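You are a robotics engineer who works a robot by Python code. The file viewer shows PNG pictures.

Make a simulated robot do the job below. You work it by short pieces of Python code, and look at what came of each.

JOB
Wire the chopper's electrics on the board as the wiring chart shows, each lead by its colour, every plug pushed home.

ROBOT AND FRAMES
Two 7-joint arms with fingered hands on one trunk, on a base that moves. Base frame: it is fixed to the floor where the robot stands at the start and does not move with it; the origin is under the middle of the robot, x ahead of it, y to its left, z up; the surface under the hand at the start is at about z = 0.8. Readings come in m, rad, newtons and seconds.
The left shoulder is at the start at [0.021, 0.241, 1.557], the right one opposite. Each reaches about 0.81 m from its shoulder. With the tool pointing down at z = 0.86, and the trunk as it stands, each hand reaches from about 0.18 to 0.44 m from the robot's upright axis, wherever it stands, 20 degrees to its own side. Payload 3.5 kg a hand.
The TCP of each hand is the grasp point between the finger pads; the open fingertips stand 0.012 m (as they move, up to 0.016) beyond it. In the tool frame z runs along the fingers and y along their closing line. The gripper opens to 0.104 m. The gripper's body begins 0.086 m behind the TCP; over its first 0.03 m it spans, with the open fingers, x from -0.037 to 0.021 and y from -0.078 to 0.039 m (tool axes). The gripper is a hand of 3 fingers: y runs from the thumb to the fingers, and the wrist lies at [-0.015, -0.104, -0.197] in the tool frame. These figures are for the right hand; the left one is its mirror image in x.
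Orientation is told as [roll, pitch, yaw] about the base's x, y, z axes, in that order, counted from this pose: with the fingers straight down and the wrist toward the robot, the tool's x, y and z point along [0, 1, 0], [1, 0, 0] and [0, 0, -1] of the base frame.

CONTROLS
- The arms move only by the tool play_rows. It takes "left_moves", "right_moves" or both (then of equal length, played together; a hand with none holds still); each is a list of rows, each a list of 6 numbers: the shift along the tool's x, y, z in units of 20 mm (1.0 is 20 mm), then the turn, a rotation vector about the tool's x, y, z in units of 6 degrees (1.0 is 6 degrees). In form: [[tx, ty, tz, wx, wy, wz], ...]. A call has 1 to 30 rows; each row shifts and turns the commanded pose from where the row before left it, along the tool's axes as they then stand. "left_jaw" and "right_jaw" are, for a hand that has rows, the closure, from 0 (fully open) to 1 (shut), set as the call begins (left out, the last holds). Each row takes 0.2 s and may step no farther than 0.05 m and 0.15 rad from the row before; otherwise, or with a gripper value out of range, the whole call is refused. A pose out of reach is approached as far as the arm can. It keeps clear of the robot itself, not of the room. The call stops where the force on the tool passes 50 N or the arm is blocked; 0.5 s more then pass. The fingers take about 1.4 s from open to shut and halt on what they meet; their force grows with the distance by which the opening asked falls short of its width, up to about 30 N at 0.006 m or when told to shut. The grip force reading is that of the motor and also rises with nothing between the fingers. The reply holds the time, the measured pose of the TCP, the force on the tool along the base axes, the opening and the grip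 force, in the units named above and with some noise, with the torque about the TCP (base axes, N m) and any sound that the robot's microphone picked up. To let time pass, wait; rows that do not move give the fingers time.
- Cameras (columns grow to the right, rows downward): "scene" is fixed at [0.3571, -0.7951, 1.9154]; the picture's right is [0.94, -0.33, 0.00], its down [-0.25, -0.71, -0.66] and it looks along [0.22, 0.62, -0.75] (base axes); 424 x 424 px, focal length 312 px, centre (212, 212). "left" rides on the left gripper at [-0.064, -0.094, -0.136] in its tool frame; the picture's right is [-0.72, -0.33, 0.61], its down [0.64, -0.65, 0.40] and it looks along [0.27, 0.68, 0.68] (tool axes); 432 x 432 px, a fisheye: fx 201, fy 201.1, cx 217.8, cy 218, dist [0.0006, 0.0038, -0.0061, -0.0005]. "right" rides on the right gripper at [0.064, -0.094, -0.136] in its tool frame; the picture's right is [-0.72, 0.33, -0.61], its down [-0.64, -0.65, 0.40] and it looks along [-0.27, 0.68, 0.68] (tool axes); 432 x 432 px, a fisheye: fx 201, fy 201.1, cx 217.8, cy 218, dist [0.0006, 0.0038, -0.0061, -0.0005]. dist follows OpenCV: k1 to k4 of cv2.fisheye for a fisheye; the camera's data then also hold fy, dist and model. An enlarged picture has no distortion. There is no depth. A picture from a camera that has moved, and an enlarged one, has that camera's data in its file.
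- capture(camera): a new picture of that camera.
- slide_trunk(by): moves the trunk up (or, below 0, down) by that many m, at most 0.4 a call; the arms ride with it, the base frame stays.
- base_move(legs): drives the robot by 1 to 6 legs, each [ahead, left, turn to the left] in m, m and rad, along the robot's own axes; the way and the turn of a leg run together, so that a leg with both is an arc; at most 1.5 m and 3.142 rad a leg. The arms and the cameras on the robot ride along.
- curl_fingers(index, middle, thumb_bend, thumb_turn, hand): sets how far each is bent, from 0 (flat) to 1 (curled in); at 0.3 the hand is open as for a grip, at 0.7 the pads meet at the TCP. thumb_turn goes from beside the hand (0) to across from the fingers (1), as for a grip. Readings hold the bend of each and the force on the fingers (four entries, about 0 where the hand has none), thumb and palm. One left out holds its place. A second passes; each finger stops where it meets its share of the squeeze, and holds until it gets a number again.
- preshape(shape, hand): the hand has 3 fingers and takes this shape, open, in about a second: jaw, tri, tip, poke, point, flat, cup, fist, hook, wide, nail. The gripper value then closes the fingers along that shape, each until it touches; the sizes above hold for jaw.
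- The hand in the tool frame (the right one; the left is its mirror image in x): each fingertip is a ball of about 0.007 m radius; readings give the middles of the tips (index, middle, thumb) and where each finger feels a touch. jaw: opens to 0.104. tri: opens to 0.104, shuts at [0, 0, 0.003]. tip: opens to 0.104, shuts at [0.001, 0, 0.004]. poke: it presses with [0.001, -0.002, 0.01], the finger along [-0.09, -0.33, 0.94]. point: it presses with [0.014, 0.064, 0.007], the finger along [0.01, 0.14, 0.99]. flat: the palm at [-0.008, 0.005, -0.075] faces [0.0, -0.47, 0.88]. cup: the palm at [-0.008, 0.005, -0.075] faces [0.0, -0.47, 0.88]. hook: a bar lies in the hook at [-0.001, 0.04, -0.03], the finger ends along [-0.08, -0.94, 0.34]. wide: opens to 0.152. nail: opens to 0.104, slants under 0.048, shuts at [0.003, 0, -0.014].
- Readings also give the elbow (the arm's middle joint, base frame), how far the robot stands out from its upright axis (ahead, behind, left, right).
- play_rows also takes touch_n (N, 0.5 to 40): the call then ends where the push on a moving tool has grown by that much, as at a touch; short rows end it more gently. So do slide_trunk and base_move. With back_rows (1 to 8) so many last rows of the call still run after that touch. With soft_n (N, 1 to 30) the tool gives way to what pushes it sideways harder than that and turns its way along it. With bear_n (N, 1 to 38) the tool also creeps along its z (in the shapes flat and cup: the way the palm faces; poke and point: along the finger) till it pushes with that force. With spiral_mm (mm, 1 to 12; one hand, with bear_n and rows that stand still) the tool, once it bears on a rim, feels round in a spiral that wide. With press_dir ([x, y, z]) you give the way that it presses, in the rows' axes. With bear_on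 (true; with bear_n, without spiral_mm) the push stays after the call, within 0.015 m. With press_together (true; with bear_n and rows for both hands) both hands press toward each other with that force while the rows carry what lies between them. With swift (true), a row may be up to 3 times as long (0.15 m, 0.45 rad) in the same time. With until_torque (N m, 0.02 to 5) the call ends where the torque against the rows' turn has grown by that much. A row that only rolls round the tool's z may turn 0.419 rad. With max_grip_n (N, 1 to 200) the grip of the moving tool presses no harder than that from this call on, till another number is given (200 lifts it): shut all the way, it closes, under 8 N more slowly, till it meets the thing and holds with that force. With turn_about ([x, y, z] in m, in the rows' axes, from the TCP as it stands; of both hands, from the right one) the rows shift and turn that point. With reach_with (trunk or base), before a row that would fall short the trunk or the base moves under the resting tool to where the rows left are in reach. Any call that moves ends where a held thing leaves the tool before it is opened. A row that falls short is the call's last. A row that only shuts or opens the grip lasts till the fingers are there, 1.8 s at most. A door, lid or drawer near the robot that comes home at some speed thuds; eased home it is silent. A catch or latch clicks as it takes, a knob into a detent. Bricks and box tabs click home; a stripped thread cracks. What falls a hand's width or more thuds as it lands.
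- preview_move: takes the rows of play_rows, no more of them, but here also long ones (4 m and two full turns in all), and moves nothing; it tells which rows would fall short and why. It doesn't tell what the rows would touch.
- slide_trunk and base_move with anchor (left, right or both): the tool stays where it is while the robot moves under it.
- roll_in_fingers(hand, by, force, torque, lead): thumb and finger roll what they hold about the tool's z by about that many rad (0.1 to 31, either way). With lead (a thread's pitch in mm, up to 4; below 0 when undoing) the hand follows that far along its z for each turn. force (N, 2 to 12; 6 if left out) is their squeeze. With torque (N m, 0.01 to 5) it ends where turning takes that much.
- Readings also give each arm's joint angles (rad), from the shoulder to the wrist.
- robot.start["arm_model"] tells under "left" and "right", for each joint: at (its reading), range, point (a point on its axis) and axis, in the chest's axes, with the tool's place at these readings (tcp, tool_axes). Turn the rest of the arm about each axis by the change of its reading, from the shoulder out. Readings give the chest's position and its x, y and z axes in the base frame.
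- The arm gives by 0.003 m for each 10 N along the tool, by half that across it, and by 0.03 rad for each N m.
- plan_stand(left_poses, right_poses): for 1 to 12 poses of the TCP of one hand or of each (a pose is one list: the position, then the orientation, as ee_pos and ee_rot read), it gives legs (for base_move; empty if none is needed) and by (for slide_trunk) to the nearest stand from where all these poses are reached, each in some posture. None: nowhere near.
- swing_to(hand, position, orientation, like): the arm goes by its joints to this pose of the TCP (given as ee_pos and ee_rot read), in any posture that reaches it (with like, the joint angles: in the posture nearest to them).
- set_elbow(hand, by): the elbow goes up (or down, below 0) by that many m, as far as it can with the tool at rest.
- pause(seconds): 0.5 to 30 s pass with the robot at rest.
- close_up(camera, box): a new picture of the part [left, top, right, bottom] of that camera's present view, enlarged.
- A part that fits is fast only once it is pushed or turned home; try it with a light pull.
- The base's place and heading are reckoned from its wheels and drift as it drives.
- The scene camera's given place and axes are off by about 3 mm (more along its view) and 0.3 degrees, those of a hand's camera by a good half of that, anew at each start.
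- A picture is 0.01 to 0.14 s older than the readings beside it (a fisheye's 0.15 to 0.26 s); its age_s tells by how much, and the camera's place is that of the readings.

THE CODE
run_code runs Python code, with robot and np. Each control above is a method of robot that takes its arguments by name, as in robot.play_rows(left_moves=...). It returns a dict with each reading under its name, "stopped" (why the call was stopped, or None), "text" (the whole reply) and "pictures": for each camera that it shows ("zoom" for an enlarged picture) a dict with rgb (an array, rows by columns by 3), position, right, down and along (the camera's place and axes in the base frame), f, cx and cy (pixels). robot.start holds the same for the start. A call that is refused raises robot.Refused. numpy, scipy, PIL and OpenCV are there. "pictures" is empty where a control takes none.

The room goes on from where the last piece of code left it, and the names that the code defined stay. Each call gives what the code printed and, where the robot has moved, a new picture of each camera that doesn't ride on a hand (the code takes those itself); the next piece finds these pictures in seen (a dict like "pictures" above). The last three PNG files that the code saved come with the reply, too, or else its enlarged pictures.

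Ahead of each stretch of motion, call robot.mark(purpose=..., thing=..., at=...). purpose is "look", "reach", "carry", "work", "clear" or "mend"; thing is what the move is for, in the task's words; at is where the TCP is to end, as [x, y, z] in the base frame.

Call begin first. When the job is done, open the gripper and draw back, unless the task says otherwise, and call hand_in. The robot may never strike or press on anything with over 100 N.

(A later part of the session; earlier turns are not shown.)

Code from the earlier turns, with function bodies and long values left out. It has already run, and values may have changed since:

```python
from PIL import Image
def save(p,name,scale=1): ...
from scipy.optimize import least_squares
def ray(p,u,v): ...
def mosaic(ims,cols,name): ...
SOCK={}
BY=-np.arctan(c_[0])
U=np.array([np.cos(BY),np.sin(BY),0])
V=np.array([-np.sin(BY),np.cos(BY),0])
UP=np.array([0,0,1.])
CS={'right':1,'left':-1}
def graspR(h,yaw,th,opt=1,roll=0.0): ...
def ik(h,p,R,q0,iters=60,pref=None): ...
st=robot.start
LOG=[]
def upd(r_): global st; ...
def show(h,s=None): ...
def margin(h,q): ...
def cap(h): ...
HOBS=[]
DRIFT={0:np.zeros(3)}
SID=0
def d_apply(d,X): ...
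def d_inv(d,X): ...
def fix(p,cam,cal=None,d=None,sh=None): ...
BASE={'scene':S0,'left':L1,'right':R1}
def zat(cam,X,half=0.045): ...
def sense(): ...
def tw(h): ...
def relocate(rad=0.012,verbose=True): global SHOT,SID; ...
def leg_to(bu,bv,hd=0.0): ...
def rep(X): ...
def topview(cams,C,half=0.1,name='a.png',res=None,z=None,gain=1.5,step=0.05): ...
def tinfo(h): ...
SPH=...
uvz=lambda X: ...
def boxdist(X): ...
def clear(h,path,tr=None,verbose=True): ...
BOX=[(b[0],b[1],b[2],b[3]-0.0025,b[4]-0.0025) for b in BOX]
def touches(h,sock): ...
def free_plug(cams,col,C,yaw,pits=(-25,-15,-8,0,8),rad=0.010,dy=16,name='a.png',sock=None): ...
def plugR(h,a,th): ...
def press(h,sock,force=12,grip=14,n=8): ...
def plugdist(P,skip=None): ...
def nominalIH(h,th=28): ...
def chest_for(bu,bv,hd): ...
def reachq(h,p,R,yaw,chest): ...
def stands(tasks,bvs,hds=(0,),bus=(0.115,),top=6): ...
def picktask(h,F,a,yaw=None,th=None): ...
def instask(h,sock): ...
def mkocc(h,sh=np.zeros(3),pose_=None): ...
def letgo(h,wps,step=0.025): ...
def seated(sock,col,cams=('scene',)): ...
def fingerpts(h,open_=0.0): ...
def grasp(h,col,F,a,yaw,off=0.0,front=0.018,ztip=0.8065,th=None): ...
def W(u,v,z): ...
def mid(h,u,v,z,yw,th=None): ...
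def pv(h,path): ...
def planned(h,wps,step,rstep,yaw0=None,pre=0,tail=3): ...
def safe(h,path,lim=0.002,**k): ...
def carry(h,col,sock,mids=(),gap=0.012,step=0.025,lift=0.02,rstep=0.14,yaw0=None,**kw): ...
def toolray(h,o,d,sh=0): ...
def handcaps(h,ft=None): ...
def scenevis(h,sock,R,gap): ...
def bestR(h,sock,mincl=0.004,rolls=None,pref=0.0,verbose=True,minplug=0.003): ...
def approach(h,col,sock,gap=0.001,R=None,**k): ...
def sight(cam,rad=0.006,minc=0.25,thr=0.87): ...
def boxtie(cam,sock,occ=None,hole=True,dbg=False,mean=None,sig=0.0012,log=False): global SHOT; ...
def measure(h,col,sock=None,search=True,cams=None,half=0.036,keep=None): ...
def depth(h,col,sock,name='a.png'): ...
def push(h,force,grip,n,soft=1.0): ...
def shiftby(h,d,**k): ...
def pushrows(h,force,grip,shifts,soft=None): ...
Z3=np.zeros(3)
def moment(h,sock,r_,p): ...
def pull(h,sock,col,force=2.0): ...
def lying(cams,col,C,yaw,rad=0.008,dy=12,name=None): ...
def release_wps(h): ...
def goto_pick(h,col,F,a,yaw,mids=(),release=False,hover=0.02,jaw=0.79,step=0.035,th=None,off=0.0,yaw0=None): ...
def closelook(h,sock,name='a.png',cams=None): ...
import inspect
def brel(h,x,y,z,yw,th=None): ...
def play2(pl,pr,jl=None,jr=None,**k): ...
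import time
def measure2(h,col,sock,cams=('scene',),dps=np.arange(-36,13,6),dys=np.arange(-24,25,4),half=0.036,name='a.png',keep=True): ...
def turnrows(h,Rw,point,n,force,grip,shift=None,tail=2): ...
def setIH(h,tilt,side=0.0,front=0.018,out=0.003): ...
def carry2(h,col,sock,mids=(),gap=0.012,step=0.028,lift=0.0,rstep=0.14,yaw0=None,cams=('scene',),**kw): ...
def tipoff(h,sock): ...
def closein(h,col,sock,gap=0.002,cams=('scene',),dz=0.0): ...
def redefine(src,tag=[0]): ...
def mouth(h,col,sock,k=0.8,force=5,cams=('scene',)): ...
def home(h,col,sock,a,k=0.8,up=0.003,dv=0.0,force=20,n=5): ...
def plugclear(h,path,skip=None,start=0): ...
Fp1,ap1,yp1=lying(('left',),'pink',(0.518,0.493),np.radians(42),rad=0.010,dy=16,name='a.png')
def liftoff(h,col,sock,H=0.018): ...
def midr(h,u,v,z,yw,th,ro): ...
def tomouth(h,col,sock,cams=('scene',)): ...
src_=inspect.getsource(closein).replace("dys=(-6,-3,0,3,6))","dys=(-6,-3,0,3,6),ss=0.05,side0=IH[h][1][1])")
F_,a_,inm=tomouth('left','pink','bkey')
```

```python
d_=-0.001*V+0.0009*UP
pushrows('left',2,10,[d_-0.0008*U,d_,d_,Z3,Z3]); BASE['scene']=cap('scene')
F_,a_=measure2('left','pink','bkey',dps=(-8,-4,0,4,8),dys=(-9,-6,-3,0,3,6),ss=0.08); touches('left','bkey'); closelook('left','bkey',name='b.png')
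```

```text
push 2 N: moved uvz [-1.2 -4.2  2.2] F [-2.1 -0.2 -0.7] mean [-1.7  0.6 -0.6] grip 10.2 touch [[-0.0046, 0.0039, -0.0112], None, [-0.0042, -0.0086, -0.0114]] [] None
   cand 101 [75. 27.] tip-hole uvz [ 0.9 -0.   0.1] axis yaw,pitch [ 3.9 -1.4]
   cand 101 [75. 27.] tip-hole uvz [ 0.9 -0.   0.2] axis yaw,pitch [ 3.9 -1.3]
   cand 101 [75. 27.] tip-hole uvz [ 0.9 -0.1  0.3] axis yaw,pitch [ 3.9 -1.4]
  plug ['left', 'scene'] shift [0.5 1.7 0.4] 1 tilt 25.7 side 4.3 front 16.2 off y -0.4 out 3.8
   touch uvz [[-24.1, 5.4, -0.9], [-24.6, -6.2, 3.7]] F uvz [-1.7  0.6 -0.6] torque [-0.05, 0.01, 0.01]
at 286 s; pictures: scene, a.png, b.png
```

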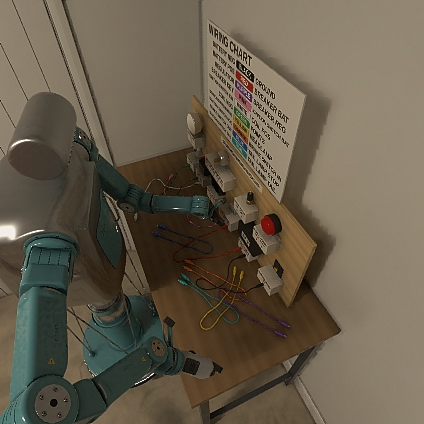

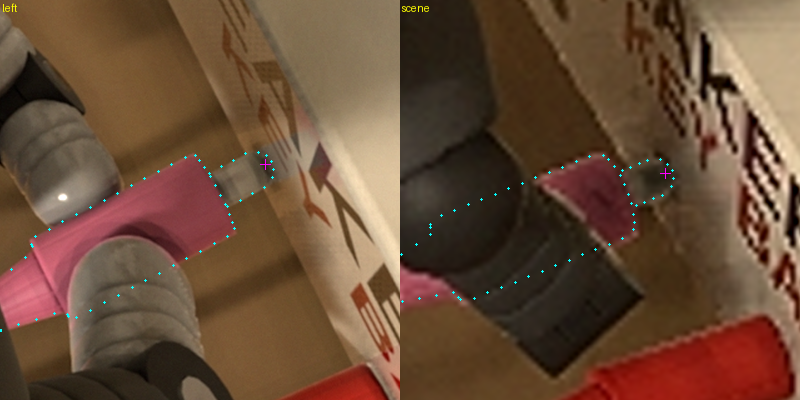

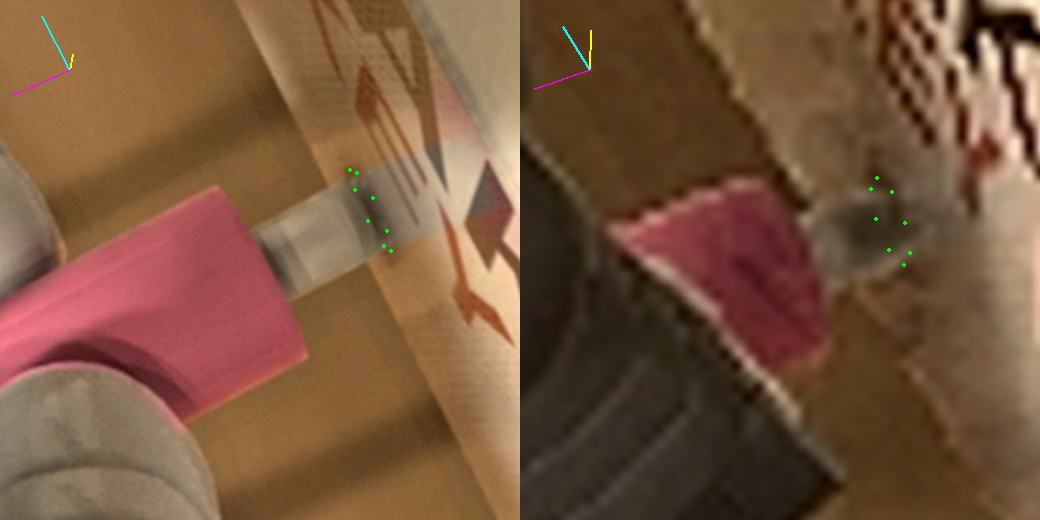

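```python
src_=inspect.getsource(pull).replace("force=2.0","force=1.5"); redefine(src_)
ok=home('left','pink','bkey',a_,up=0.002,dv=-0.0005)
```

```text
turned [-0.   0.8 -2.8] F [-15.1   3.1  -1.4] grip 25.9 ['heard: snap'] None
  gap -0.5 mm, aside -1.0, angle 3, score 52 | pinch uvz [-15.8   3.8   3.8]
   touch uvz [[-13.3, 7.9, -2.6], [-15.3, -3.3, 1.5]] F uvz [-12.3   2.3  -1.7] torque [-0.03, -0.12, 0.13]
  pull: F 4.8 moved mm -1.8 [] None
at 289 s; pictures: scene, a.png
```

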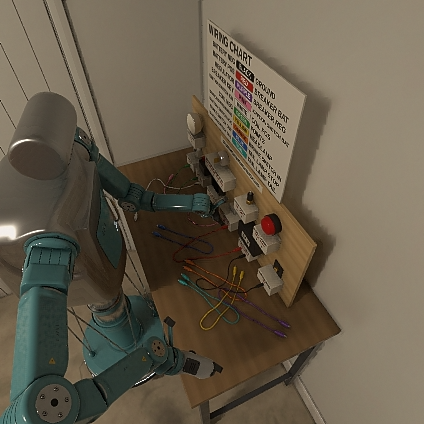

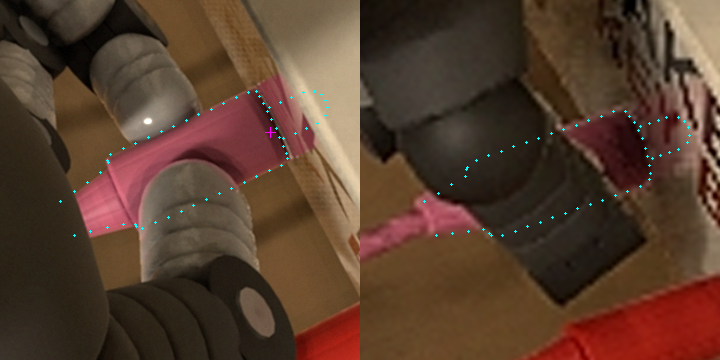

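```python
BASE['scene']=cap('scene')
topview(('scene',),(0.58,-0.32),0.22,name='b.png',gain=1.8)
topview(('scene',),(0.595,-0.31),0.075,name='c.png',gain=1.8,step=0.025)
FuA,auA,yuA=lying(('scene',),'purple',(0.75,-0.472),np.radians(-40),rad=0.012)
FuB,auB,yuB=lying(('scene',),'purple',(0.718,-0.497),np.radians(-42),rad=0.012,name='a.png')
nominalIH('left')
for F_,a_,y_ in ((FuA,auA,yuA),(FuB,auB,yuB)):
    _=stands([picktask('left',F_,a_,y_)],np.arange(-0.5,-0.24,0.05),hds=(-0.8,-0.6,-0.42,-0.28),bus=(0.115,),top=6); print()
```

```text
lying purple ('scene',) (0.88, [0.98]) F [ 0.7544 -0.4802  0.8061] yaw -52.1
  lying purple ('scene',) (0.97, [1.0]) F [ 0.7244 -0.5057  0.8061] yaw -46.6
   (0.115, np.float64(-0.5), -0.8, [0.64], [[0.37, -0.29, 1.01]])
   (0.115, np.float64(-0.45), -0.8, [0.59], [[0.38, -0.28, 1.01]])
   (0.115, np.float64(-0.5), -0.6, [0.56], [[0.36, -0.3, 1.01]])
   (0.115, np.float64(-0.4), -0.8, [0.53], [[0.39, -0.27, 1.01]])
   (0.115, np.float64(-0.45), -0.6, [0.5], [[0.37, -0.29, 1.01]])
   (0.115, np.float64(-0.5), -0.42, [0.46], [[0.35, -0.31, 1.01]])

   (0.115, np.float64(-0.5), -0.8, [0.61], [[0.35, -0.31, 1.0]])
   (0.115, np.float64(-0.45), -0.8, [0.54], [[0.36, -0.31, 1.0]])
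   (0.115, np.float64(-0.5), -0.6, [0.52], [[0.34, -0.32, 1.0]])
   (0.115, np.float64(-0.4), -0.8, [0.47], [[0.37, -0.3, 1.0]])
   (0.115, np.float64(-0.45), -0.6, [0.44], [[0.35, -0.31, 1.01]])
   (0.115, np.float64(-0.5), -0.42, [0.43], [[0.33, -0.33, 1.01]])
at 289 s; pictures: b.png, c.png, a.png
```

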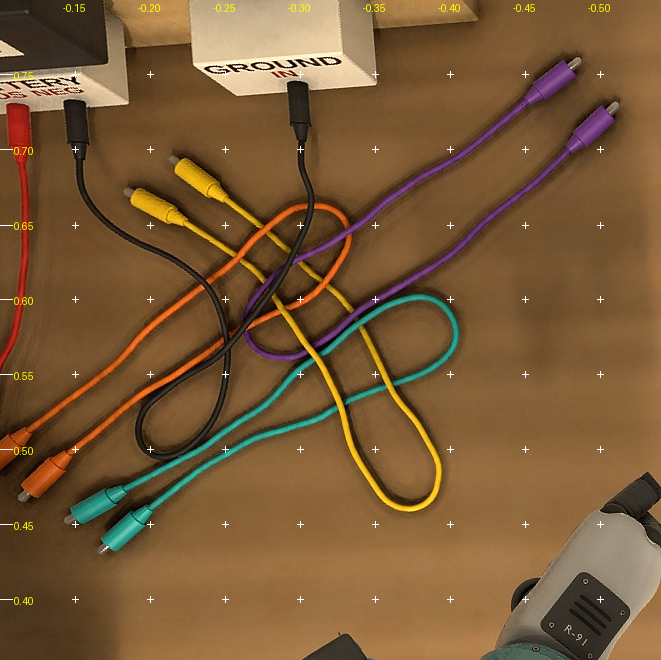

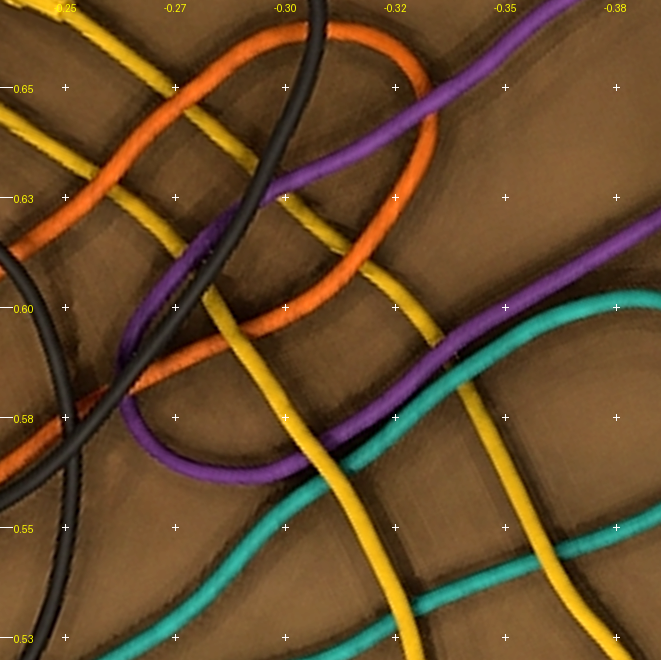

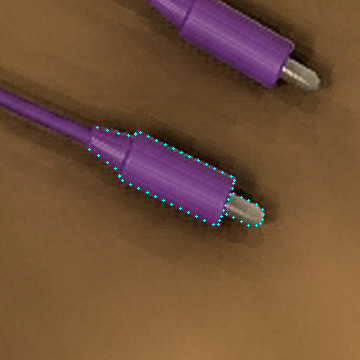

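```python
def tk_(h,w): return (h,w[0],w[1],w[2])
hi1=mid('left',0.60,-0.53,1.08,-50,np.radians(55)); hi2=mid('left',0.53,-0.46,1.44,-40,np.radians(80)); hi3=mid('left',0.40,-0.32,1.40,-30,np.radians(80))
tA=picktask('left',FuA,auA,yuA)
_=stands([tA,tk_('left',hi1),tk_('left',hi2),tk_('left',hi3)],np.arange(-0.45,-0.24,0.05),hds=(-0.7,-0.55,-0.42,-0.28),bus=(0.115,),top=14)
print(); _=stands([instask('left','breg'),instask('left','reg')],np.arange(-0.45,-0.1,0.05),hds=(-0.55,-0.42,-0.28,0),bus=(0.115,),top=14)
SP_=SPH*[CS['left'],1,1,1]; print([round(boxdist(tA[1]+tA[2]@s[:3])-s[3],3) for s in SP_])
```

```text
(0.115, np.float64(-0.25), -0.7, [-0.1, 0.24, -0.96, -3.69], [[0.44, -0.29, 1.12], [0.36, -0.22, 1.03], [0.42, -0.35, 1.19], [0.39, -0.34, 1.15]])
   (0.115, np.float64(-0.25), -0.55, [-1.17, 0.17, -1.37, -4.03], [[0.42, -0.28, 1.14], [0.35, -0.22, 1.05], [0.43, -0.31, 1.2], [0.39, -0.29, 1.13]])
   (0.115, np.float64(-0.3), -0.7, [0.25, 0.31, -1.09, -4.31], [[0.41, -0.27, 1.05], [0.35, -0.24, 1.02], [0.42, -0.4, 1.19], [0.42, -0.41, 1.22]])
   (0.115, np.float64(-0.25), -0.42, [-2.43, 0.1, -1.6, -4.34], [[0.42, -0.25, 1.15], [0.35, -0.21, 1.06], [0.44, -0.27, 1.21], [0.38, -0.25, 1.12]])
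   (0.115, np.float64(-0.3), -0.55, [0.01, 0.25, -1.43, -4.55], [[0.42, -0.29, 1.1], [0.34, -0.23, 1.03], [0.43, -0.36, 1.19], [0.41, -0.36, 1.17]])
   (0.115, np.float64(-0.3), -0.42, [-0.95, 0.19, -1.6, -4.66], [[0.41, -0.3, 1.14], [0.33, -0.23, 1.04], [0.43, -0.32, 1.19], [0.4, -0.31, 1.14]])
   (0.115, np.float64(-0.3), -0.28, [-3.21, 0.12, -1.61, -4.81], [[0.41, -0.26, 1.14], [0.33, -0.22, 1.05], [0.44, -0.28, 1.21], [0.38, -0.27, 1.12]])
   (0.115, np.float64(-0.35), -0.7, [0.39, 0.28, -1.39, -4.82], [[0.4, -0.27, 1.02], [0.34, -0.25, 1.0], [0.42, -0.45, 1.19], [0.42, -0.47, 1.33]])
   (0.115, np.float64(-0.25), -0.28, [-5.04, 0.04, -1.61, -4.72], [[0.41, -0.21, 1.15], [0.35, -0.2, 1.08], [0.44, -0.23, 1.24], [0.36, -0.21, 1.1]])
   (0.115, np.float64(-0.4), -0.7, [0.48, 0.12, -1.89, -5.28], [[0.39, -0.28, 1.01], [0.33, -0.26, 1.0], [0.43, -0.51, 1.22], [0.05, -0.2, 1.13]])
   (0.115, np.float64(-0.35), -0.55, [0.26, 0.33, -1.66, -5.78], [[0.4, -0.28, 1.05], [0.33, -0.25, 1.01], [0.43, -0.4, 1.19], [0.44, -0.42, 1.27]])
   (0.115, np.float64(-0.35), -0.28, [-1.34, 0.21, -1.67, -5.83], [[0.41, -0.31, 1.14], [0.32, -0.24, 1.03], [0.43, -0.32, 1.19], [0.41, -0.32, 1.17]])
   (0.115, np.float64(-0.35), -0.42, [0.09, 0.28, -1.75, -5.92], [[0.4, -0.3, 1.08], [0.32, -0.24, 1.02], [0.43, -0.36, 1.19], [0.43, -0.37, 1.21]])
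   (0.115, np.float64(-0.45), -0.55, [0.47, 0.09, -2.77, -5.93], [[0.37, -0.29, 1.01], [0.32, -0.26, 1.0], [0.44, -0.51, 1.23], [0.02, -0.26, 1.13]])

  breg: hand tilt 28 roll 24 clearance 0.0084 to plugs 0.0039 plug pitch 0.0 scene sees 1.00
  reg: hand tilt 28 roll 0 clearance 0.0095 to plugs 0.0629 plug pitch -0.0 scene sees 1.00
   (0.115, np.float64(-0.35), -0.55, [0.69, 0.62], [[0.3, -0.01, 1.04], [0.3, 0.02, 1.06]])
   (0.115, np.float64(-0.3), -0.55, [0.61, 0.66], [[0.3, 0.01, 1.03], [0.3, 0.05, 1.05]])
   (0.115, np.float64(-0.3), -0.42, [0.6, 0.63], [[0.3, 0.0, 1.02], [0.3, 0.04, 1.04]])
   (0.115, np.float64(-0.35), -0.42, [0.66, 0.59], [[0.3, -0.02, 1.03], [0.3, 0.02, 1.05]])
   (0.115, np.float64(-0.3), -0.28, [0.6, 0.58], [[0.3, -0.01, 1.02], [0.3, 0.03, 1.03]])
   (0.115, np.float64(-0.25), -0.28, [0.56, 0.59], [[0.3, 0.01, 1.01], [0.3, 0.06, 1.02]])
   (0.115, np.float64(-0.4), -0.55, [0.65, 0.56], [[0.3, -0.04, 1.06], [0.3, -0.01, 1.08]])
   (0.115, np.float64(-0.25), -0.55, [0.55, 0.6], [[0.31, 0.03, 1.01], [0.31, 0.07, 1.03]])
   (0.115, np.float64(-0.25), -0.42, [0.54, 0.6], [[0.3, 0.02, 1.01], [0.3, 0.06, 1.02]])
   (0.115, np.float64(-0.35), -0.28, [0.62, 0.54], [[0.3, -0.03, 1.02], [0.3, 0.01, 1.04]])
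   (0.115, np.float64(-0.4), -0.42, [0.62, 0.53], [[0.3, -0.04, 1.04], [0.3, -0.01, 1.07]])
   (0.115, np.float64(-0.2), -0.28, [0.52, 0.55], [[0.31, 0.03, 1.01], [0.31, 0.08, 1.01]])
   (0.115, np.float64(-0.2), -0.42, [0.51, 0.53], [[0.31, 0.04, 1.0], [0.31, 0.08, 1.01]])
   (0.115, np.float64(-0.2), -0.55, [0.5, 0.52], [[0.31, 0.05, 1.01], [0.31, 0.09, 1.02]])
[np.float64(0.01), np.float64(0.0), np.float64(0.017), np.float64(0.017), np.float64(0.021), np.float64(0.078), np.float64(0.035), np.float64(0.058), np.float64(0.078), np.float64(0.101), np.float64(0.145)]
at 289 s; pictures: none, as the robot has not moved
```

```python
ch=chest_for(0.115,-0.38,-0.55)
q0=reachq('left',tA[1],tA[2],tA[3],ch)[1]; print(q0.round(2))
for P_ in ((0.60,-0.54,1.10),(0.57,-0.52,1.28),(0.55,-0.48,1.44),(0.45,-0.40,1.42)):
    out=[]
    for yw in range(-130,-19,15):
        for th in (45,60,75,90,105,120):
            w=mid('left',*P_,yw,np.radians(th)); c,Rc_=ch
            best=-9
            for qi in (q0,np.array([0.9,0.2,-0.6,1.9,-0.3,-0.6,1.5]),np.array([0.9,0.5,-0.8,1.9,1.0,-0.6,0.3])):
                q,e,P=ik('left',Rc_.T@(w[0]-c),Rc_.T@w[1],qi,iters=40); m=margin('left',q).min()-30*e
                if m>best: best=m; qb=q; Pb=P@Rc_.T+c
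            out.append((round(best,2),yw,th,qb.round(2).tolist(),np.round(uvz(Pb[3]),2).tolist()))
    out.sort(key=lambda x:-x[0]); print(P_)
    for o in out[:5]: print('   ',o)
```

```text
[ 0.45 -0.02 -0.37  1.03 -0.62 -0.96  1.94]
(0.6, -0.54, 1.1)
    (np.float64(0.92), -115, 120, [0.58, 0.73, -1.07, 1.49, 0.68, 0.75, 2.09], [0.48, -0.11, 1.1])
    (np.float64(0.87), -130, 75, [0.53, 0.67, -0.44, 1.64, 1.86, -0.85, 0.35], [0.48, -0.12, 1.09])
    (np.float64(0.87), -115, 105, [0.75, 0.9, -1.25, 1.64, 0.8, 0.57, 1.93], [0.51, -0.08, 1.14])
    (np.float64(0.87), -100, 120, [0.19, 0.47, -0.53, 1.64, 0.37, 0.47, 2.02], [0.39, -0.12, 1.03])
    (np.float64(0.78), -85, 120, [0.36, 0.62, -0.96, 1.73, 1.36, 0.8, 1.07], [0.44, -0.11, 1.06])
(0.57, -0.52, 1.28)
    (np.float64(0.6), -130, 120, [0.36, 0.41, -0.11, 1.91, 2.08, -0.72, 0.72], [0.43, -0.16, 1.04])
    (np.float64(0.58), -130, 105, [0.46, 0.52, -0.11, 1.93, 1.9, -0.83, 0.84], [0.46, -0.14, 1.07])
    (np.float64(0.57), -130, 90, [0.58, 0.56, -0.1, 1.95, 1.72, -1.02, 0.93], [0.49, -0.14, 1.09])
    (np.float64(0.55), -130, 45, [1.29, 0.9, -0.73, 1.97, 1.58, -1.2, 1.03], [0.56, -0.11, 1.25])
    (np.float64(0.55), -130, 60, [0.98, 0.83, -0.44, 1.97, 1.61, -1.14, 1.01], [0.55, -0.11, 1.19])
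(0.55, -0.48, 1.44)
    (np.float64(0.64), -130, 60, [1.5, 0.85, -0.5, 1.82, 1.82, -1.36, 1.2], [0.57, -0.12, 1.3])
    (np.float64(0.61), -130, 75, [1.24, 0.84, -0.31, 1.9, 1.84, -1.2, 1.27], [0.56, -0.12, 1.25])
    (np.float64(0.53), -130, 90, [1.03, 0.88, -0.26, 1.99, 1.91, -0.93, 1.31], [0.55, -0.1, 1.21])
    (np.float64(0.5), -115, 60, [1.44, 0.8, -0.36, 2.01, 1.53, -1.49, 1.53], [0.57, -0.13, 1.28])
    (np.float64(0.44), -130, 45, [1.69, 0.78, -0.62, 1.74, 1.75, -1.57, 1.13], [0.57, -0.14, 1.34])
(0.45, -0.4, 1.42)
    (np.float64(0.34), -130, 45, [1.57, 0.97, -0.33, 2.17, 1.95, -1.61, 1.43], [0.56, -0.08, 1.32])
    (np.float64(0.27), -130, 60, [1.26, 1.08, -0.13, 2.25, 2.0, -1.36, 1.44], [0.54, -0.05, 1.27])
    (np.float64(0.23), -115, 45, [1.68, 0.96, -0.36, 2.28, 1.83, -1.71, 1.74], [0.56, -0.09, 1.34])
    (np.float64(0.18), -130, 75, [0.85, 1.15, 0.12, 2.33, 2.06, -1.08, 1.44], [0.51, -0.02, 1.23])
    (np.float64(0.14), -100, 45, [1.95, 1.0, -0.59, 2.37, 1.79, -1.76, 2.04], [0.54, -0.07, 1.38])
at 289 s; pictures: none, as the robot has not moved
```

```python
path=planned('left',release_wps('left')+[mid('left',0.585,-0.035,0.925,-33)],0.028,0.14,BY,pre=1,tail=0)
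robot.mark(purpose='clear',thing='pink lead',at=rep(path[-1][0])); safe('left',path,jaw=0.79)
robot.mark(purpose='reach',thing='purple lead',at=rep(tA[1]))
upd(robot.base_move(legs=[leg_to(0.115,-0.37,-0.58)])); print(st['time'],st['stopped'])
time.sleep(0.6); sense(); relocate(); BASE['scene']=cap('scene')
mosaic(seated('bkey','pink'),1,'b.png')
print(uvz(tw('left')[0]),uvz(tw('right')[0]))
FuA2,auA2,yuA2=lying(('left',),'purple',(FuA-0.013*auA)[:2],yuA,rad=0.012,name='a.png')
```

```text
clear {'table': 0.042, 'board': 0.012, 'cam': 0.025, 'wall': 0.391, 'knob': 0.302, 'ik': 0.0, 'margin': 0.275} end q [ 0.04 -0.   -0.47  2.03 -0.68 -1.52  1.66]
t 292.8 stopped None | pos [0.5836 0.0083 0.9222] rot [-0.522 -0.009  0.986] F [0.0, -0.3, -1.0] w 0.0221 grip 0.1 [0.0, 0.0, 0.0, 0.0, 0.0, 0.1]
   left joints allow a turn about the tool's z of: [6.283, -0.698]
   err mm [-3.6  0.7 -2.2] deg [ 0.43 -0.13 -0.41] q [0.253, 0.319, -0.787, 2.028, -0.443, -1.733, 2.011]
295.1 None
stand 6 drift [-4.1  6.9 -0.7] holes [4, 0] res mm 0.42 0.63 base [ 0.138 -0.359 -0.522]
  gap mm bkey [('scene', 1.0, 60)]
[ 0.5619 -0.4816  0.9232] [ 0.1899 -0.9073  0.9533]
  lying purple ('left',) (1.0, [0.97]) F [ 0.749  -0.4836  0.8061] yaw -52.3
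at 295 s; pictures: scene, b.png, a.png
```

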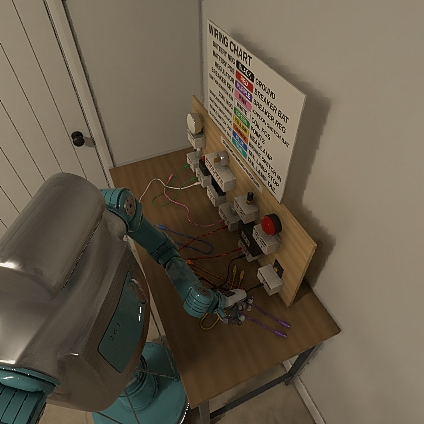

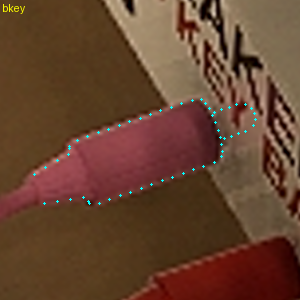

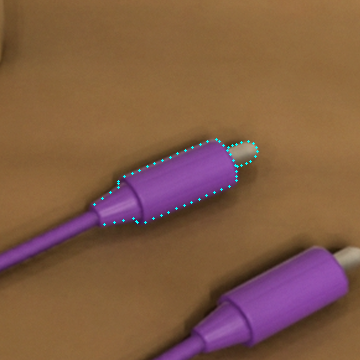

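```python
def refine(pairs,sig=0.001):
    """pairs: (point as a hand camera gives it in the present frame, point as the fixed camera gives it)"""
    d0=DRIFT[SID].copy(); obs=[o for o in HOBS if o[1]==SID and o[0]!='scene']; pr=[(d_inv(d0,a),b) for a,b in pairs]
    def f(d):
        o=[]
        for c,s,k,nm,m,u,v in obs:
            oo,dd=ray(fix(m,c,d=d),u,v); o.append(np.cross(SOCK[nm]-oo,dd)/0.001)
        for a,b in pr: o.append((d_apply(d,a)-b)[:2]/sig)
        return np.concatenate(o+[(d-d0)/[.01,.01,.02]])
    s=least_squares(f,d0,loss='soft_l1',x_scale=0.001); DRIFT[SID]=s.x; print('  drift',np.round(d0*1e3,1),'->',np.round(s.x*1e3,1),'res',np.round(s.fun[:-3],1))
FuB2,_,_=lying(('left',),'purple',(FuB-0.013*auB)[:2]+[-0.005,-0.003],yuB,rad=0.008)
refine([(FuA2,FuA),(FuB2,FuB)])
FuA2,auA2,yuA2=lying(('left',),'purple',(FuA-0.013*auA)[:2],yuA,rad=0.012)
_,pg,Rg,_=picktask('left',FuA2,auA2,yuA2)
print([round(boxdist(pg+0.005*Rg[:,1]+Rg@s[:3])-s[3],3) for s in SP_], uvz(pg+0.005*Rg[:,1]+Rg@SP_[1,:3]))
topview(('left','scene'),(0.77,-0.44),0.06,name='b.png',gain=1.5,step=0.025,z=0.80)
```

```text
lying purple ('left',) (0.99, [0.81]) F [ 0.7187 -0.5088  0.8061] yaw -47.3
  drift [-4.1  6.9 -0.7] -> [-3.9  7.7  9.7] res [ 0.8 -0.4  0.1  0.7 -0.4  0.1  0.2 -0.2 -0.2  0.3 -0.2 -0.2 -0.1  0.  -0.1 -0. ]
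  lying purple ('left',) (0.99, [0.98]) F [ 0.7543 -0.4802  0.8061] yaw -51.7
[np.float64(0.005), np.float64(-0.004), np.float64(0.013), np.float64(0.014), np.float64(0.018), np.float64(0.073), np.float64(0.031), np.float64(0.054), np.float64(0.074), np.float64(0.097), np.float64(0.14)] [ 0.7414 -0.4842  0.8356]
at 295 s; pictures: b.png
```

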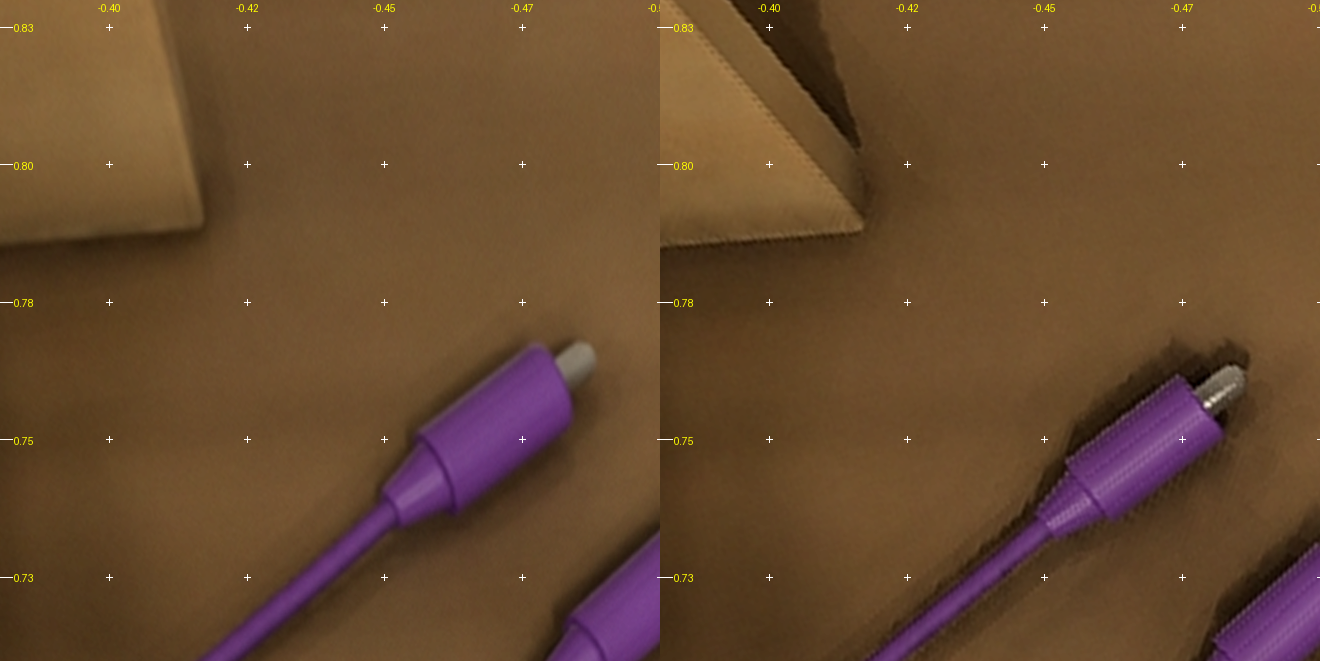

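```python
i_=[i for i,b in enumerate(BOX) if b[1]==-0.49][0]; BOX[i_]=(0.054,-0.478,0.47,0.7975,1.8975)
goto_pick('left','purple',FuA2,auA2,yuA2,mids=[mid('left',0.655,-0.525,0.885,-52)],jaw=0.82,hover=0.018,off=-0.001,yaw0=np.radians(-50))
FuA2,auA2,yuA2=lying(('left',),'purple',(FuA2-0.013*auA2)[:2],yuA2,name='a.png'); tinfo('left')
```

```text
clear {'table': 0.015, 'board': 0.006, 'cam': 0.154, 'wall': 0.698, 'knob': 0.618, 'ik': 0.0, 'margin': 0.415} end q [ 0.45  0.05 -0.45  1.13 -0.54 -1.07  1.97]
t 297.2 stopped None | pos [ 0.7448 -0.4808  0.81  ] rot [-0.524 -0.002  0.654] F [0.5, 0.5, 0.2] w 0.0187 grip 0.0 [0.0, 0.0, 0.1, 0.0, 0.0, 0.0]
   left joints allow a turn about the tool's z of: [2.793, -1.396]
   err mm [-1.1 -0.2 -0.2] deg [ 0.02 -0.1  -0.18] q [0.536, 0.175, -0.712, 1.126, -0.367, -1.141, 2.136]
  lying purple ('left',) (0.78, [0.69]) F [ 0.7544 -0.4788  0.8061] yaw -51.3
   tips [-0.003, 0.0172, -0.0139] [-0.0023, -0.0166, -0.0151] touch None forces [0.0, 0.0, 0.1, 0.0, 0.0, 0.0] mean [0.38, -0.14, -0.23]
at 297 s; pictures: scene, a.png
```

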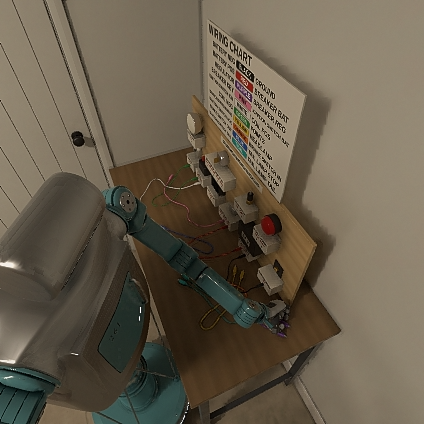

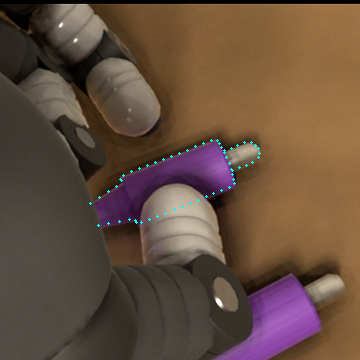

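```python
grasp('left','purple',FuA2,auA2,yuA2,off=0.001,front=0.0205,ztip=0.807)
p_,R_=tw('left')
wps=[(p_+0.025*UP-0.005*U-0.006*V,R_,yuA2),mid('left',0.675,-0.575,0.92,-55,np.radians(38)),mid('left',0.63,-0.61,1.08,-70,np.radians(58))]
path=planned('left',wps,0.028,0.12,yuA2,tail=2); clear('left',path)
robot.mark(purpose='carry',thing='purple lead, drawn out of the heap',at=rep(path[-1][0]))
safe('left',path,jaw=1.0,max_grip_n=12); tinfo('left')
BASE['scene']=cap('scene'); topview(('scene',),(0.58,-0.32),0.2,name='b.png',gain=1.8); save(BASE['left'],'c.png',2)
```

```text
down: err [ 0.9 -1.7  2. ] F [0.4, 0.9, 2.2] [1.4, 0.4, 0.0, 0.0, 1.1, 0.0] tips z [0.809, 0.8089]
   tips [-0.0026, 0.0096, -0.0136] [-0.0027, -0.0132, -0.0155] touch [[-0.0012, 0.0083, -0.0124], None, [-0.0015, -0.0076, -0.0138]] forces [6.4, 0.0, 0.1, 0.0, 5.2, 0.0] mean [0.26, 0.01, 3.06]
  closed: w 0.0088 tips z [0.8074, 0.8091]
  plug ['left'] [80] shift [0. 0. 0.] 0 tip(tool) [-27.   -3.7  -0.1] own-only [-27.   -3.7  -0.1] tilt 31.2 side 0.2 front 17.8 off y -1.2 out 0.3 F z 0.8081
clear {'table': -0.001, 'board': 0.004, 'cam': 0.152, 'wall': 0.74, 'knob': 0.659, 'ik': 0.0, 'margin': 0.454} end q [ 0.41  0.12 -0.51  1.99 -0.3  -1.26  1.76]
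clear {'table': -0.001, 'board': 0.004, 'cam': 0.152, 'wall': 0.74, 'knob': 0.659, 'ik': 0.0, 'margin': 0.454} end q [ 0.41  0.12 -0.51  1.99 -0.3  -1.26  1.76]
t 303.6 stopped None | pos [ 0.6751 -0.5688  1.0779] rot [-1.017  0.002  0.336] F [0.1, 0.7, 0.9] w 0.0069 grip 4.9 [4.4, 0.0, 0.0, 0.1, 4.5, 0.0]
   left joints allow a turn about the tool's z of: [6.109, -1.396]
   err mm [ 0.5  0.  -2.7] deg [-0.15  0.2  -0.04] q [0.51, 0.279, -0.668, 1.99, -0.246, -1.299, 1.972]
   tips [-0.0038, 0.0107, -0.0127] [-0.0034, -0.0127, -0.015] touch [[-0.0031, 0.0054, -0.0122], None, [-0.0031, -0.0067, -0.0137]] forces [4.4, 0.0, 0.0, 0.1, 4.5, 0.0] mean [-0.19, 0.23, -0.48]
at 304 s; pictures: scene, a.png, b.png, c.png
```

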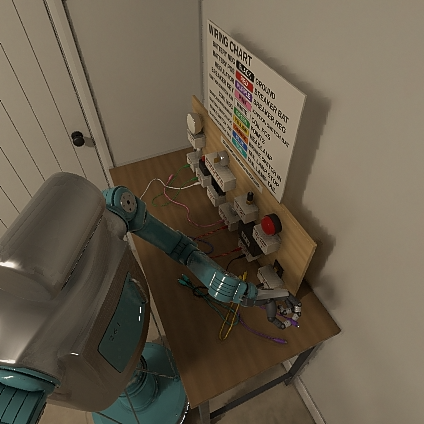

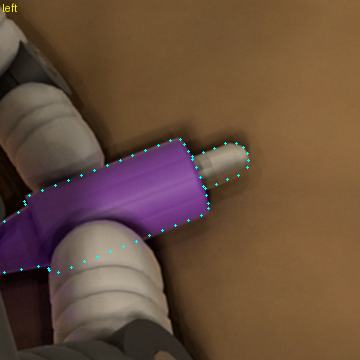

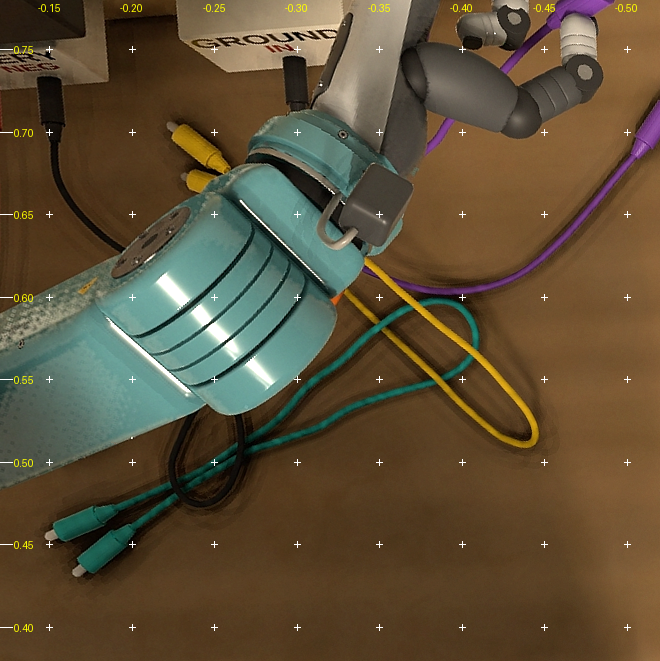

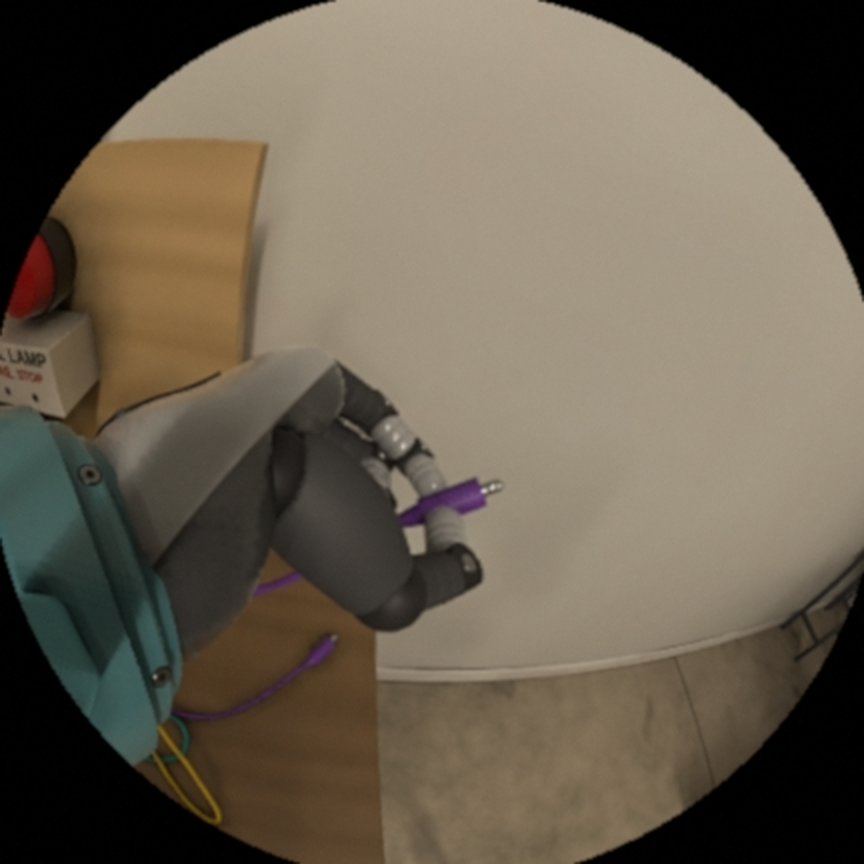

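```python
robot.mark(purpose='carry',thing='purple lead, drawn out of the heap',at=rep(tw('left')[0]+0.16*UP))
upd(robot.slide_trunk(by=0.16)); sense(); show('left'); tinfo('left'); print(st['chest position'])
BASE['scene']=cap('scene'); save(zat('scene',np.array([0.6,-0.33,0.9]),0.3),'b.png',2); save(BASE['left'],'c.png',2); save(BASE['right'],'a.png',1)
```

```text
t 306.1 stopped None | pos [ 0.6749 -0.5681  1.2383] rot [-1.014  0.003  0.338] F [-0.2, 0.6, 0.2] w 0.0069 grip 4.8 [4.2, 0.1, 0.0, 0.0, 4.3, 0.1]
   tips [-0.0038, 0.0107, -0.0127] [-0.0034, -0.0127, -0.015] touch [[-0.004, 0.0053, -0.012], None, [-0.0017, -0.0073, -0.0145]] forces [4.2, 0.1, 0.0, 0.0, 4.3, 0.1] mean None
[0.1463, -0.3673, 1.4601]
at 306 s; pictures: scene, b.png, c.png, a.png
```

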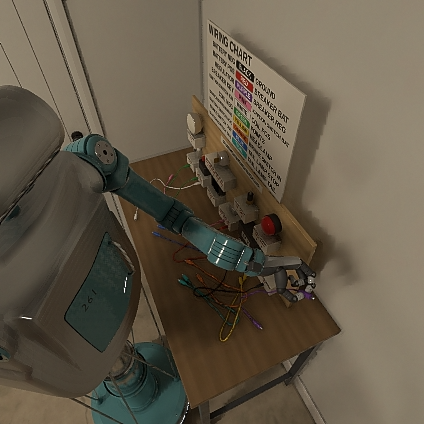

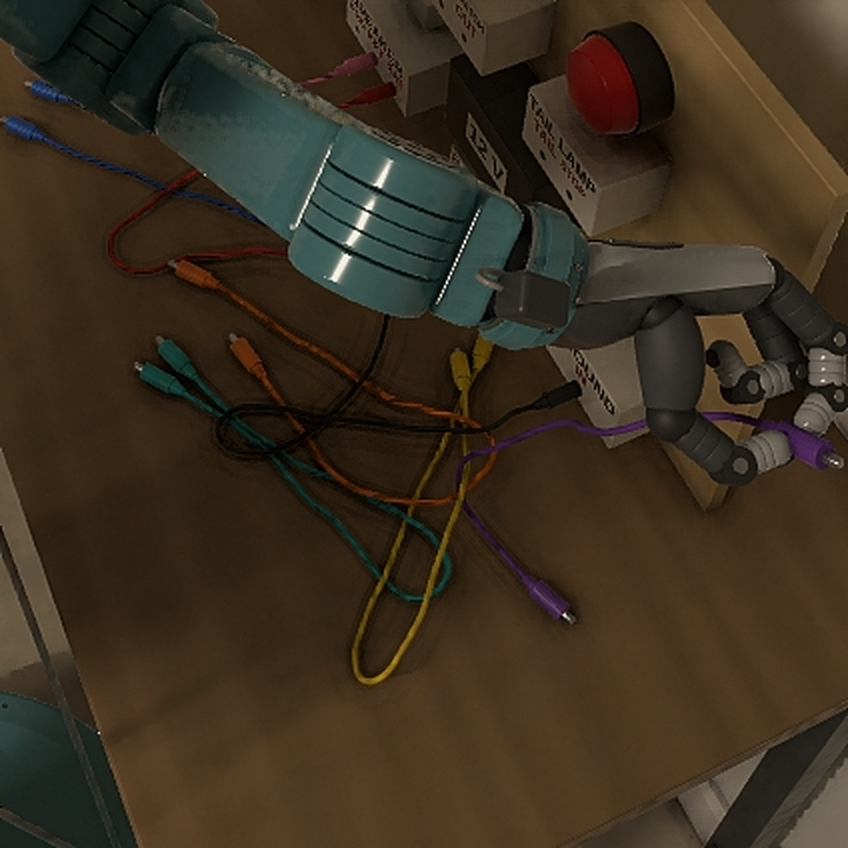

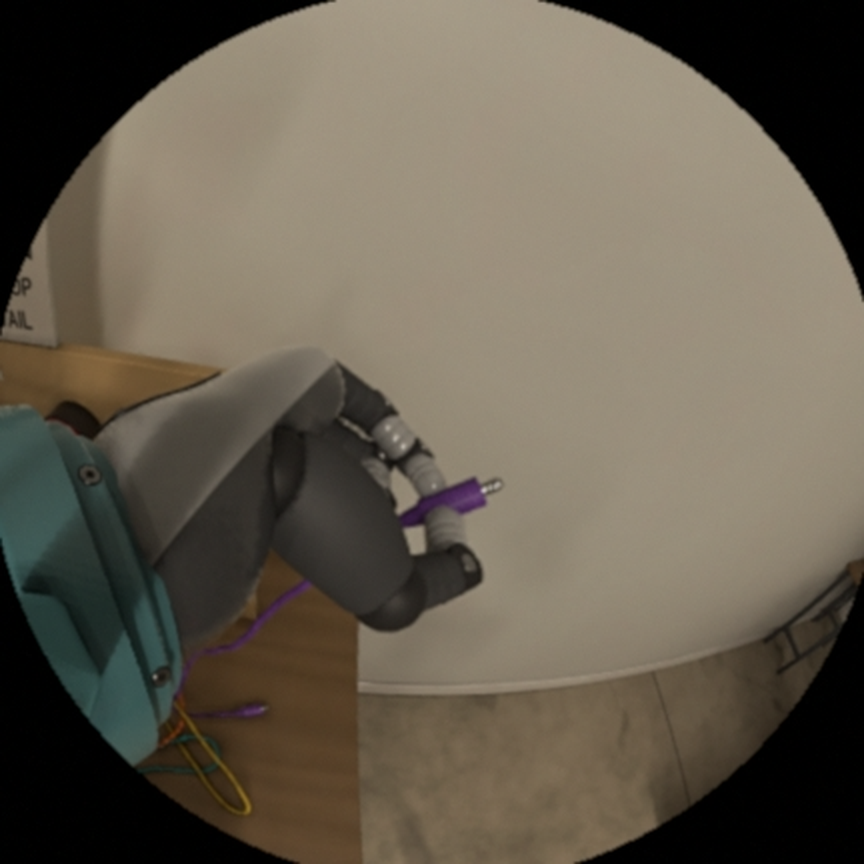

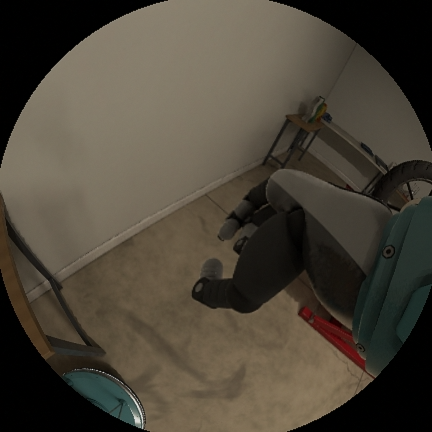

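```python
robot.mark(purpose='carry',thing='purple lead, drawn out of the heap',at=rep(tw('left')[0]+0.18*UP))
upd(robot.slide_trunk(by=0.18)); sense(); show('left'); tinfo('left'); print(st['chest position'])
BASE['scene']=cap('scene'); save(zat('scene',np.array([0.6,-0.36,0.9]),0.28),'b.png',2); save(BASE['left'],'c.png',2)
```

```text
t 309.0 stopped None | pos [ 0.6749 -0.5674  1.4178] rot [-1.014  0.003  0.34 ] F [0.7, -0.1, 0.2] w 0.0072 grip 5.4 [4.1, 0.0, 0.0, 0.0, 4.1, 0.1]
   tips [-0.0036, 0.0096, -0.0138] [-0.0025, -0.0132, -0.0139] touch [[-0.0028, 0.0044, -0.0124], None, [-0.0027, -0.0079, -0.0136]] forces [4.1, 0.0, 0.0, 0.0, 4.1, 0.1] mean None
[0.1419, -0.3648, 1.6409]
at 309 s; pictures: scene, b.png, c.png
```

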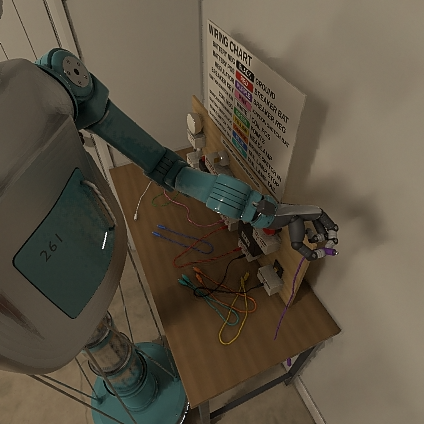

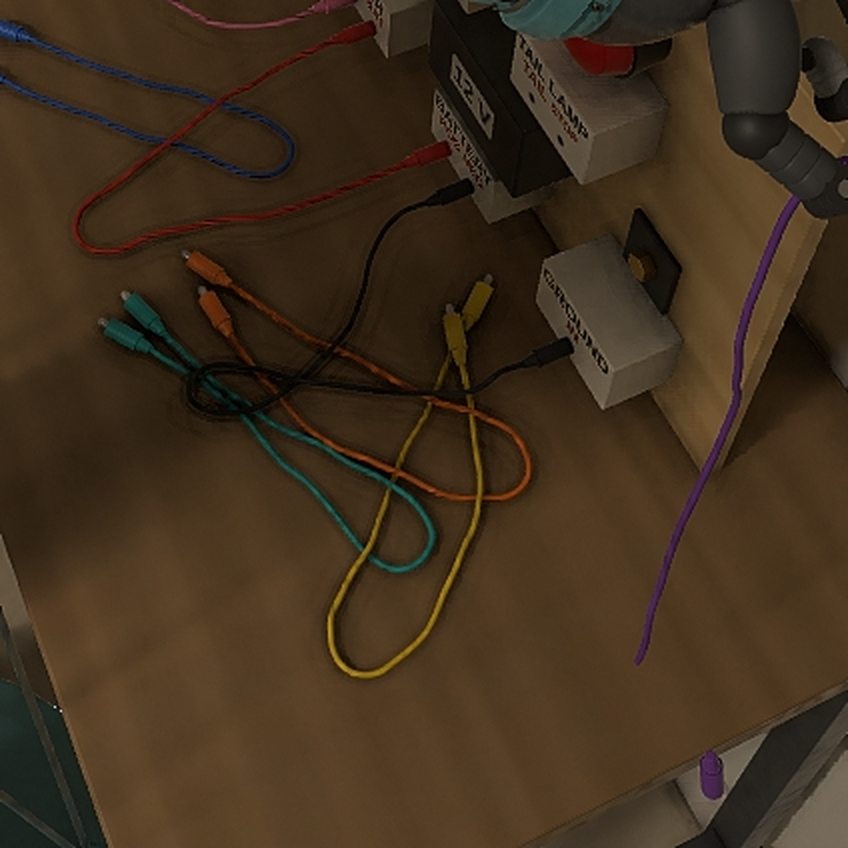

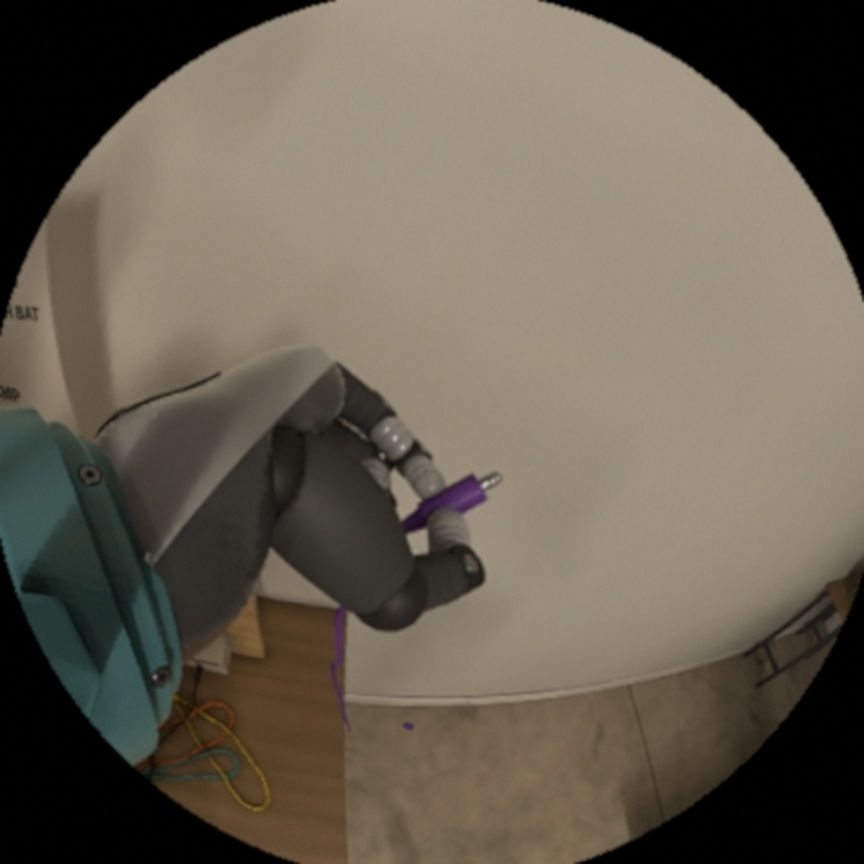

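```python
print([ (l_['time'],l_.get('heard'),l_.get('sound')) for l_ in LOG[-3:]]); print(st['text'])
ims=[]
for i in range(3):
    b=cap('scene'); ims.append(Image.fromarray(b['rgb']).crop((200,220,400,420)).resize((500,500),Image.LANCZOS)); print(b.get('age_s')); time.sleep(0.15)
mosaic(ims,3,'b.png'); sense(); save(BASE['left'],'c.png',2)
```

```text
[(303.6, None, None), (306.1, None, None), (309.0, None, None)]
time: 309.0
left_ee_pos: [0.6749, -0.5674, 1.4178]
left_ee_rot: [-1.014, 0.003, 0.34]
left_ft_force: [0.7, -0.1, 0.2]
left_wrist_torque: [-0.02, -0.02, 0.02]
left_gripper_width: 0.0072
left_finger_force: 5.4
left_shape: nail
left_bend: [0.75, 1.0, 0.5, 1.0]
left_finger forces: [4.1, 0.0, 0.0, 0.0, 4.1, 0.1]
left_fingertips: [[-0.0036, 0.0096, -0.0138], [0.0091, -0.0023, -0.0577], [-0.0025, -0.0132, -0.0139]]
left_touch: [[-0.0028, 0.0044, -0.0124], -, [-0.0027, -0.0079, -0.0136]]
left_joint angles: [0.504, 0.274, -0.67, 1.899, -0.215, -1.257, 1.979]
left_elbow: [0.4518, -0.1905, 1.3908]
right_ee_pos: [0.2653, -0.8986, 1.2933]
right_ee_rot: [0.386, -0.002, -1.129]
right_ft_force: [-0.3, -0.1, -0.4]
right_wrist_torque: [-0.02, 0.03, 0.04]
right_gripper_width: 0.0235
right_finger_force: 0.0
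right_shape: nail
right_bend: [0.71, 0.93, 0.5, 1.0]
right_finger forces: [0.1, 0.1, 0.1, 0.2, 0.0, 0.0]
right_fingertips: [[0.0024, 0.019, -0.014], [-0.01, -0.0035, -0.0481], [0.0021, -0.0188, -0.0153]]
right_joint angles: [0.082, 1.587, -0.763, 2.164, 0.248, -0.698, 2.077]
right_elbow: [-0.0882, -0.8576, 1.6295]
trunk travel left (down, up): [-0.736, 0.018]
robot x, y, heading: [0.1423, -0.3671, -0.521]
stands out: [0.584, 0.24, 0.372, 0.607]
chest position: [0.1419, -0.3648, 1.6409]
chest axes: [[0.8688, -0.4951, 0.0], [0.4951, 0.8688, 0.0], [0.0, 0.0, 1.0]]
0.106
0.11
0.09
at 313 s; pictures: b.png, c.png
```

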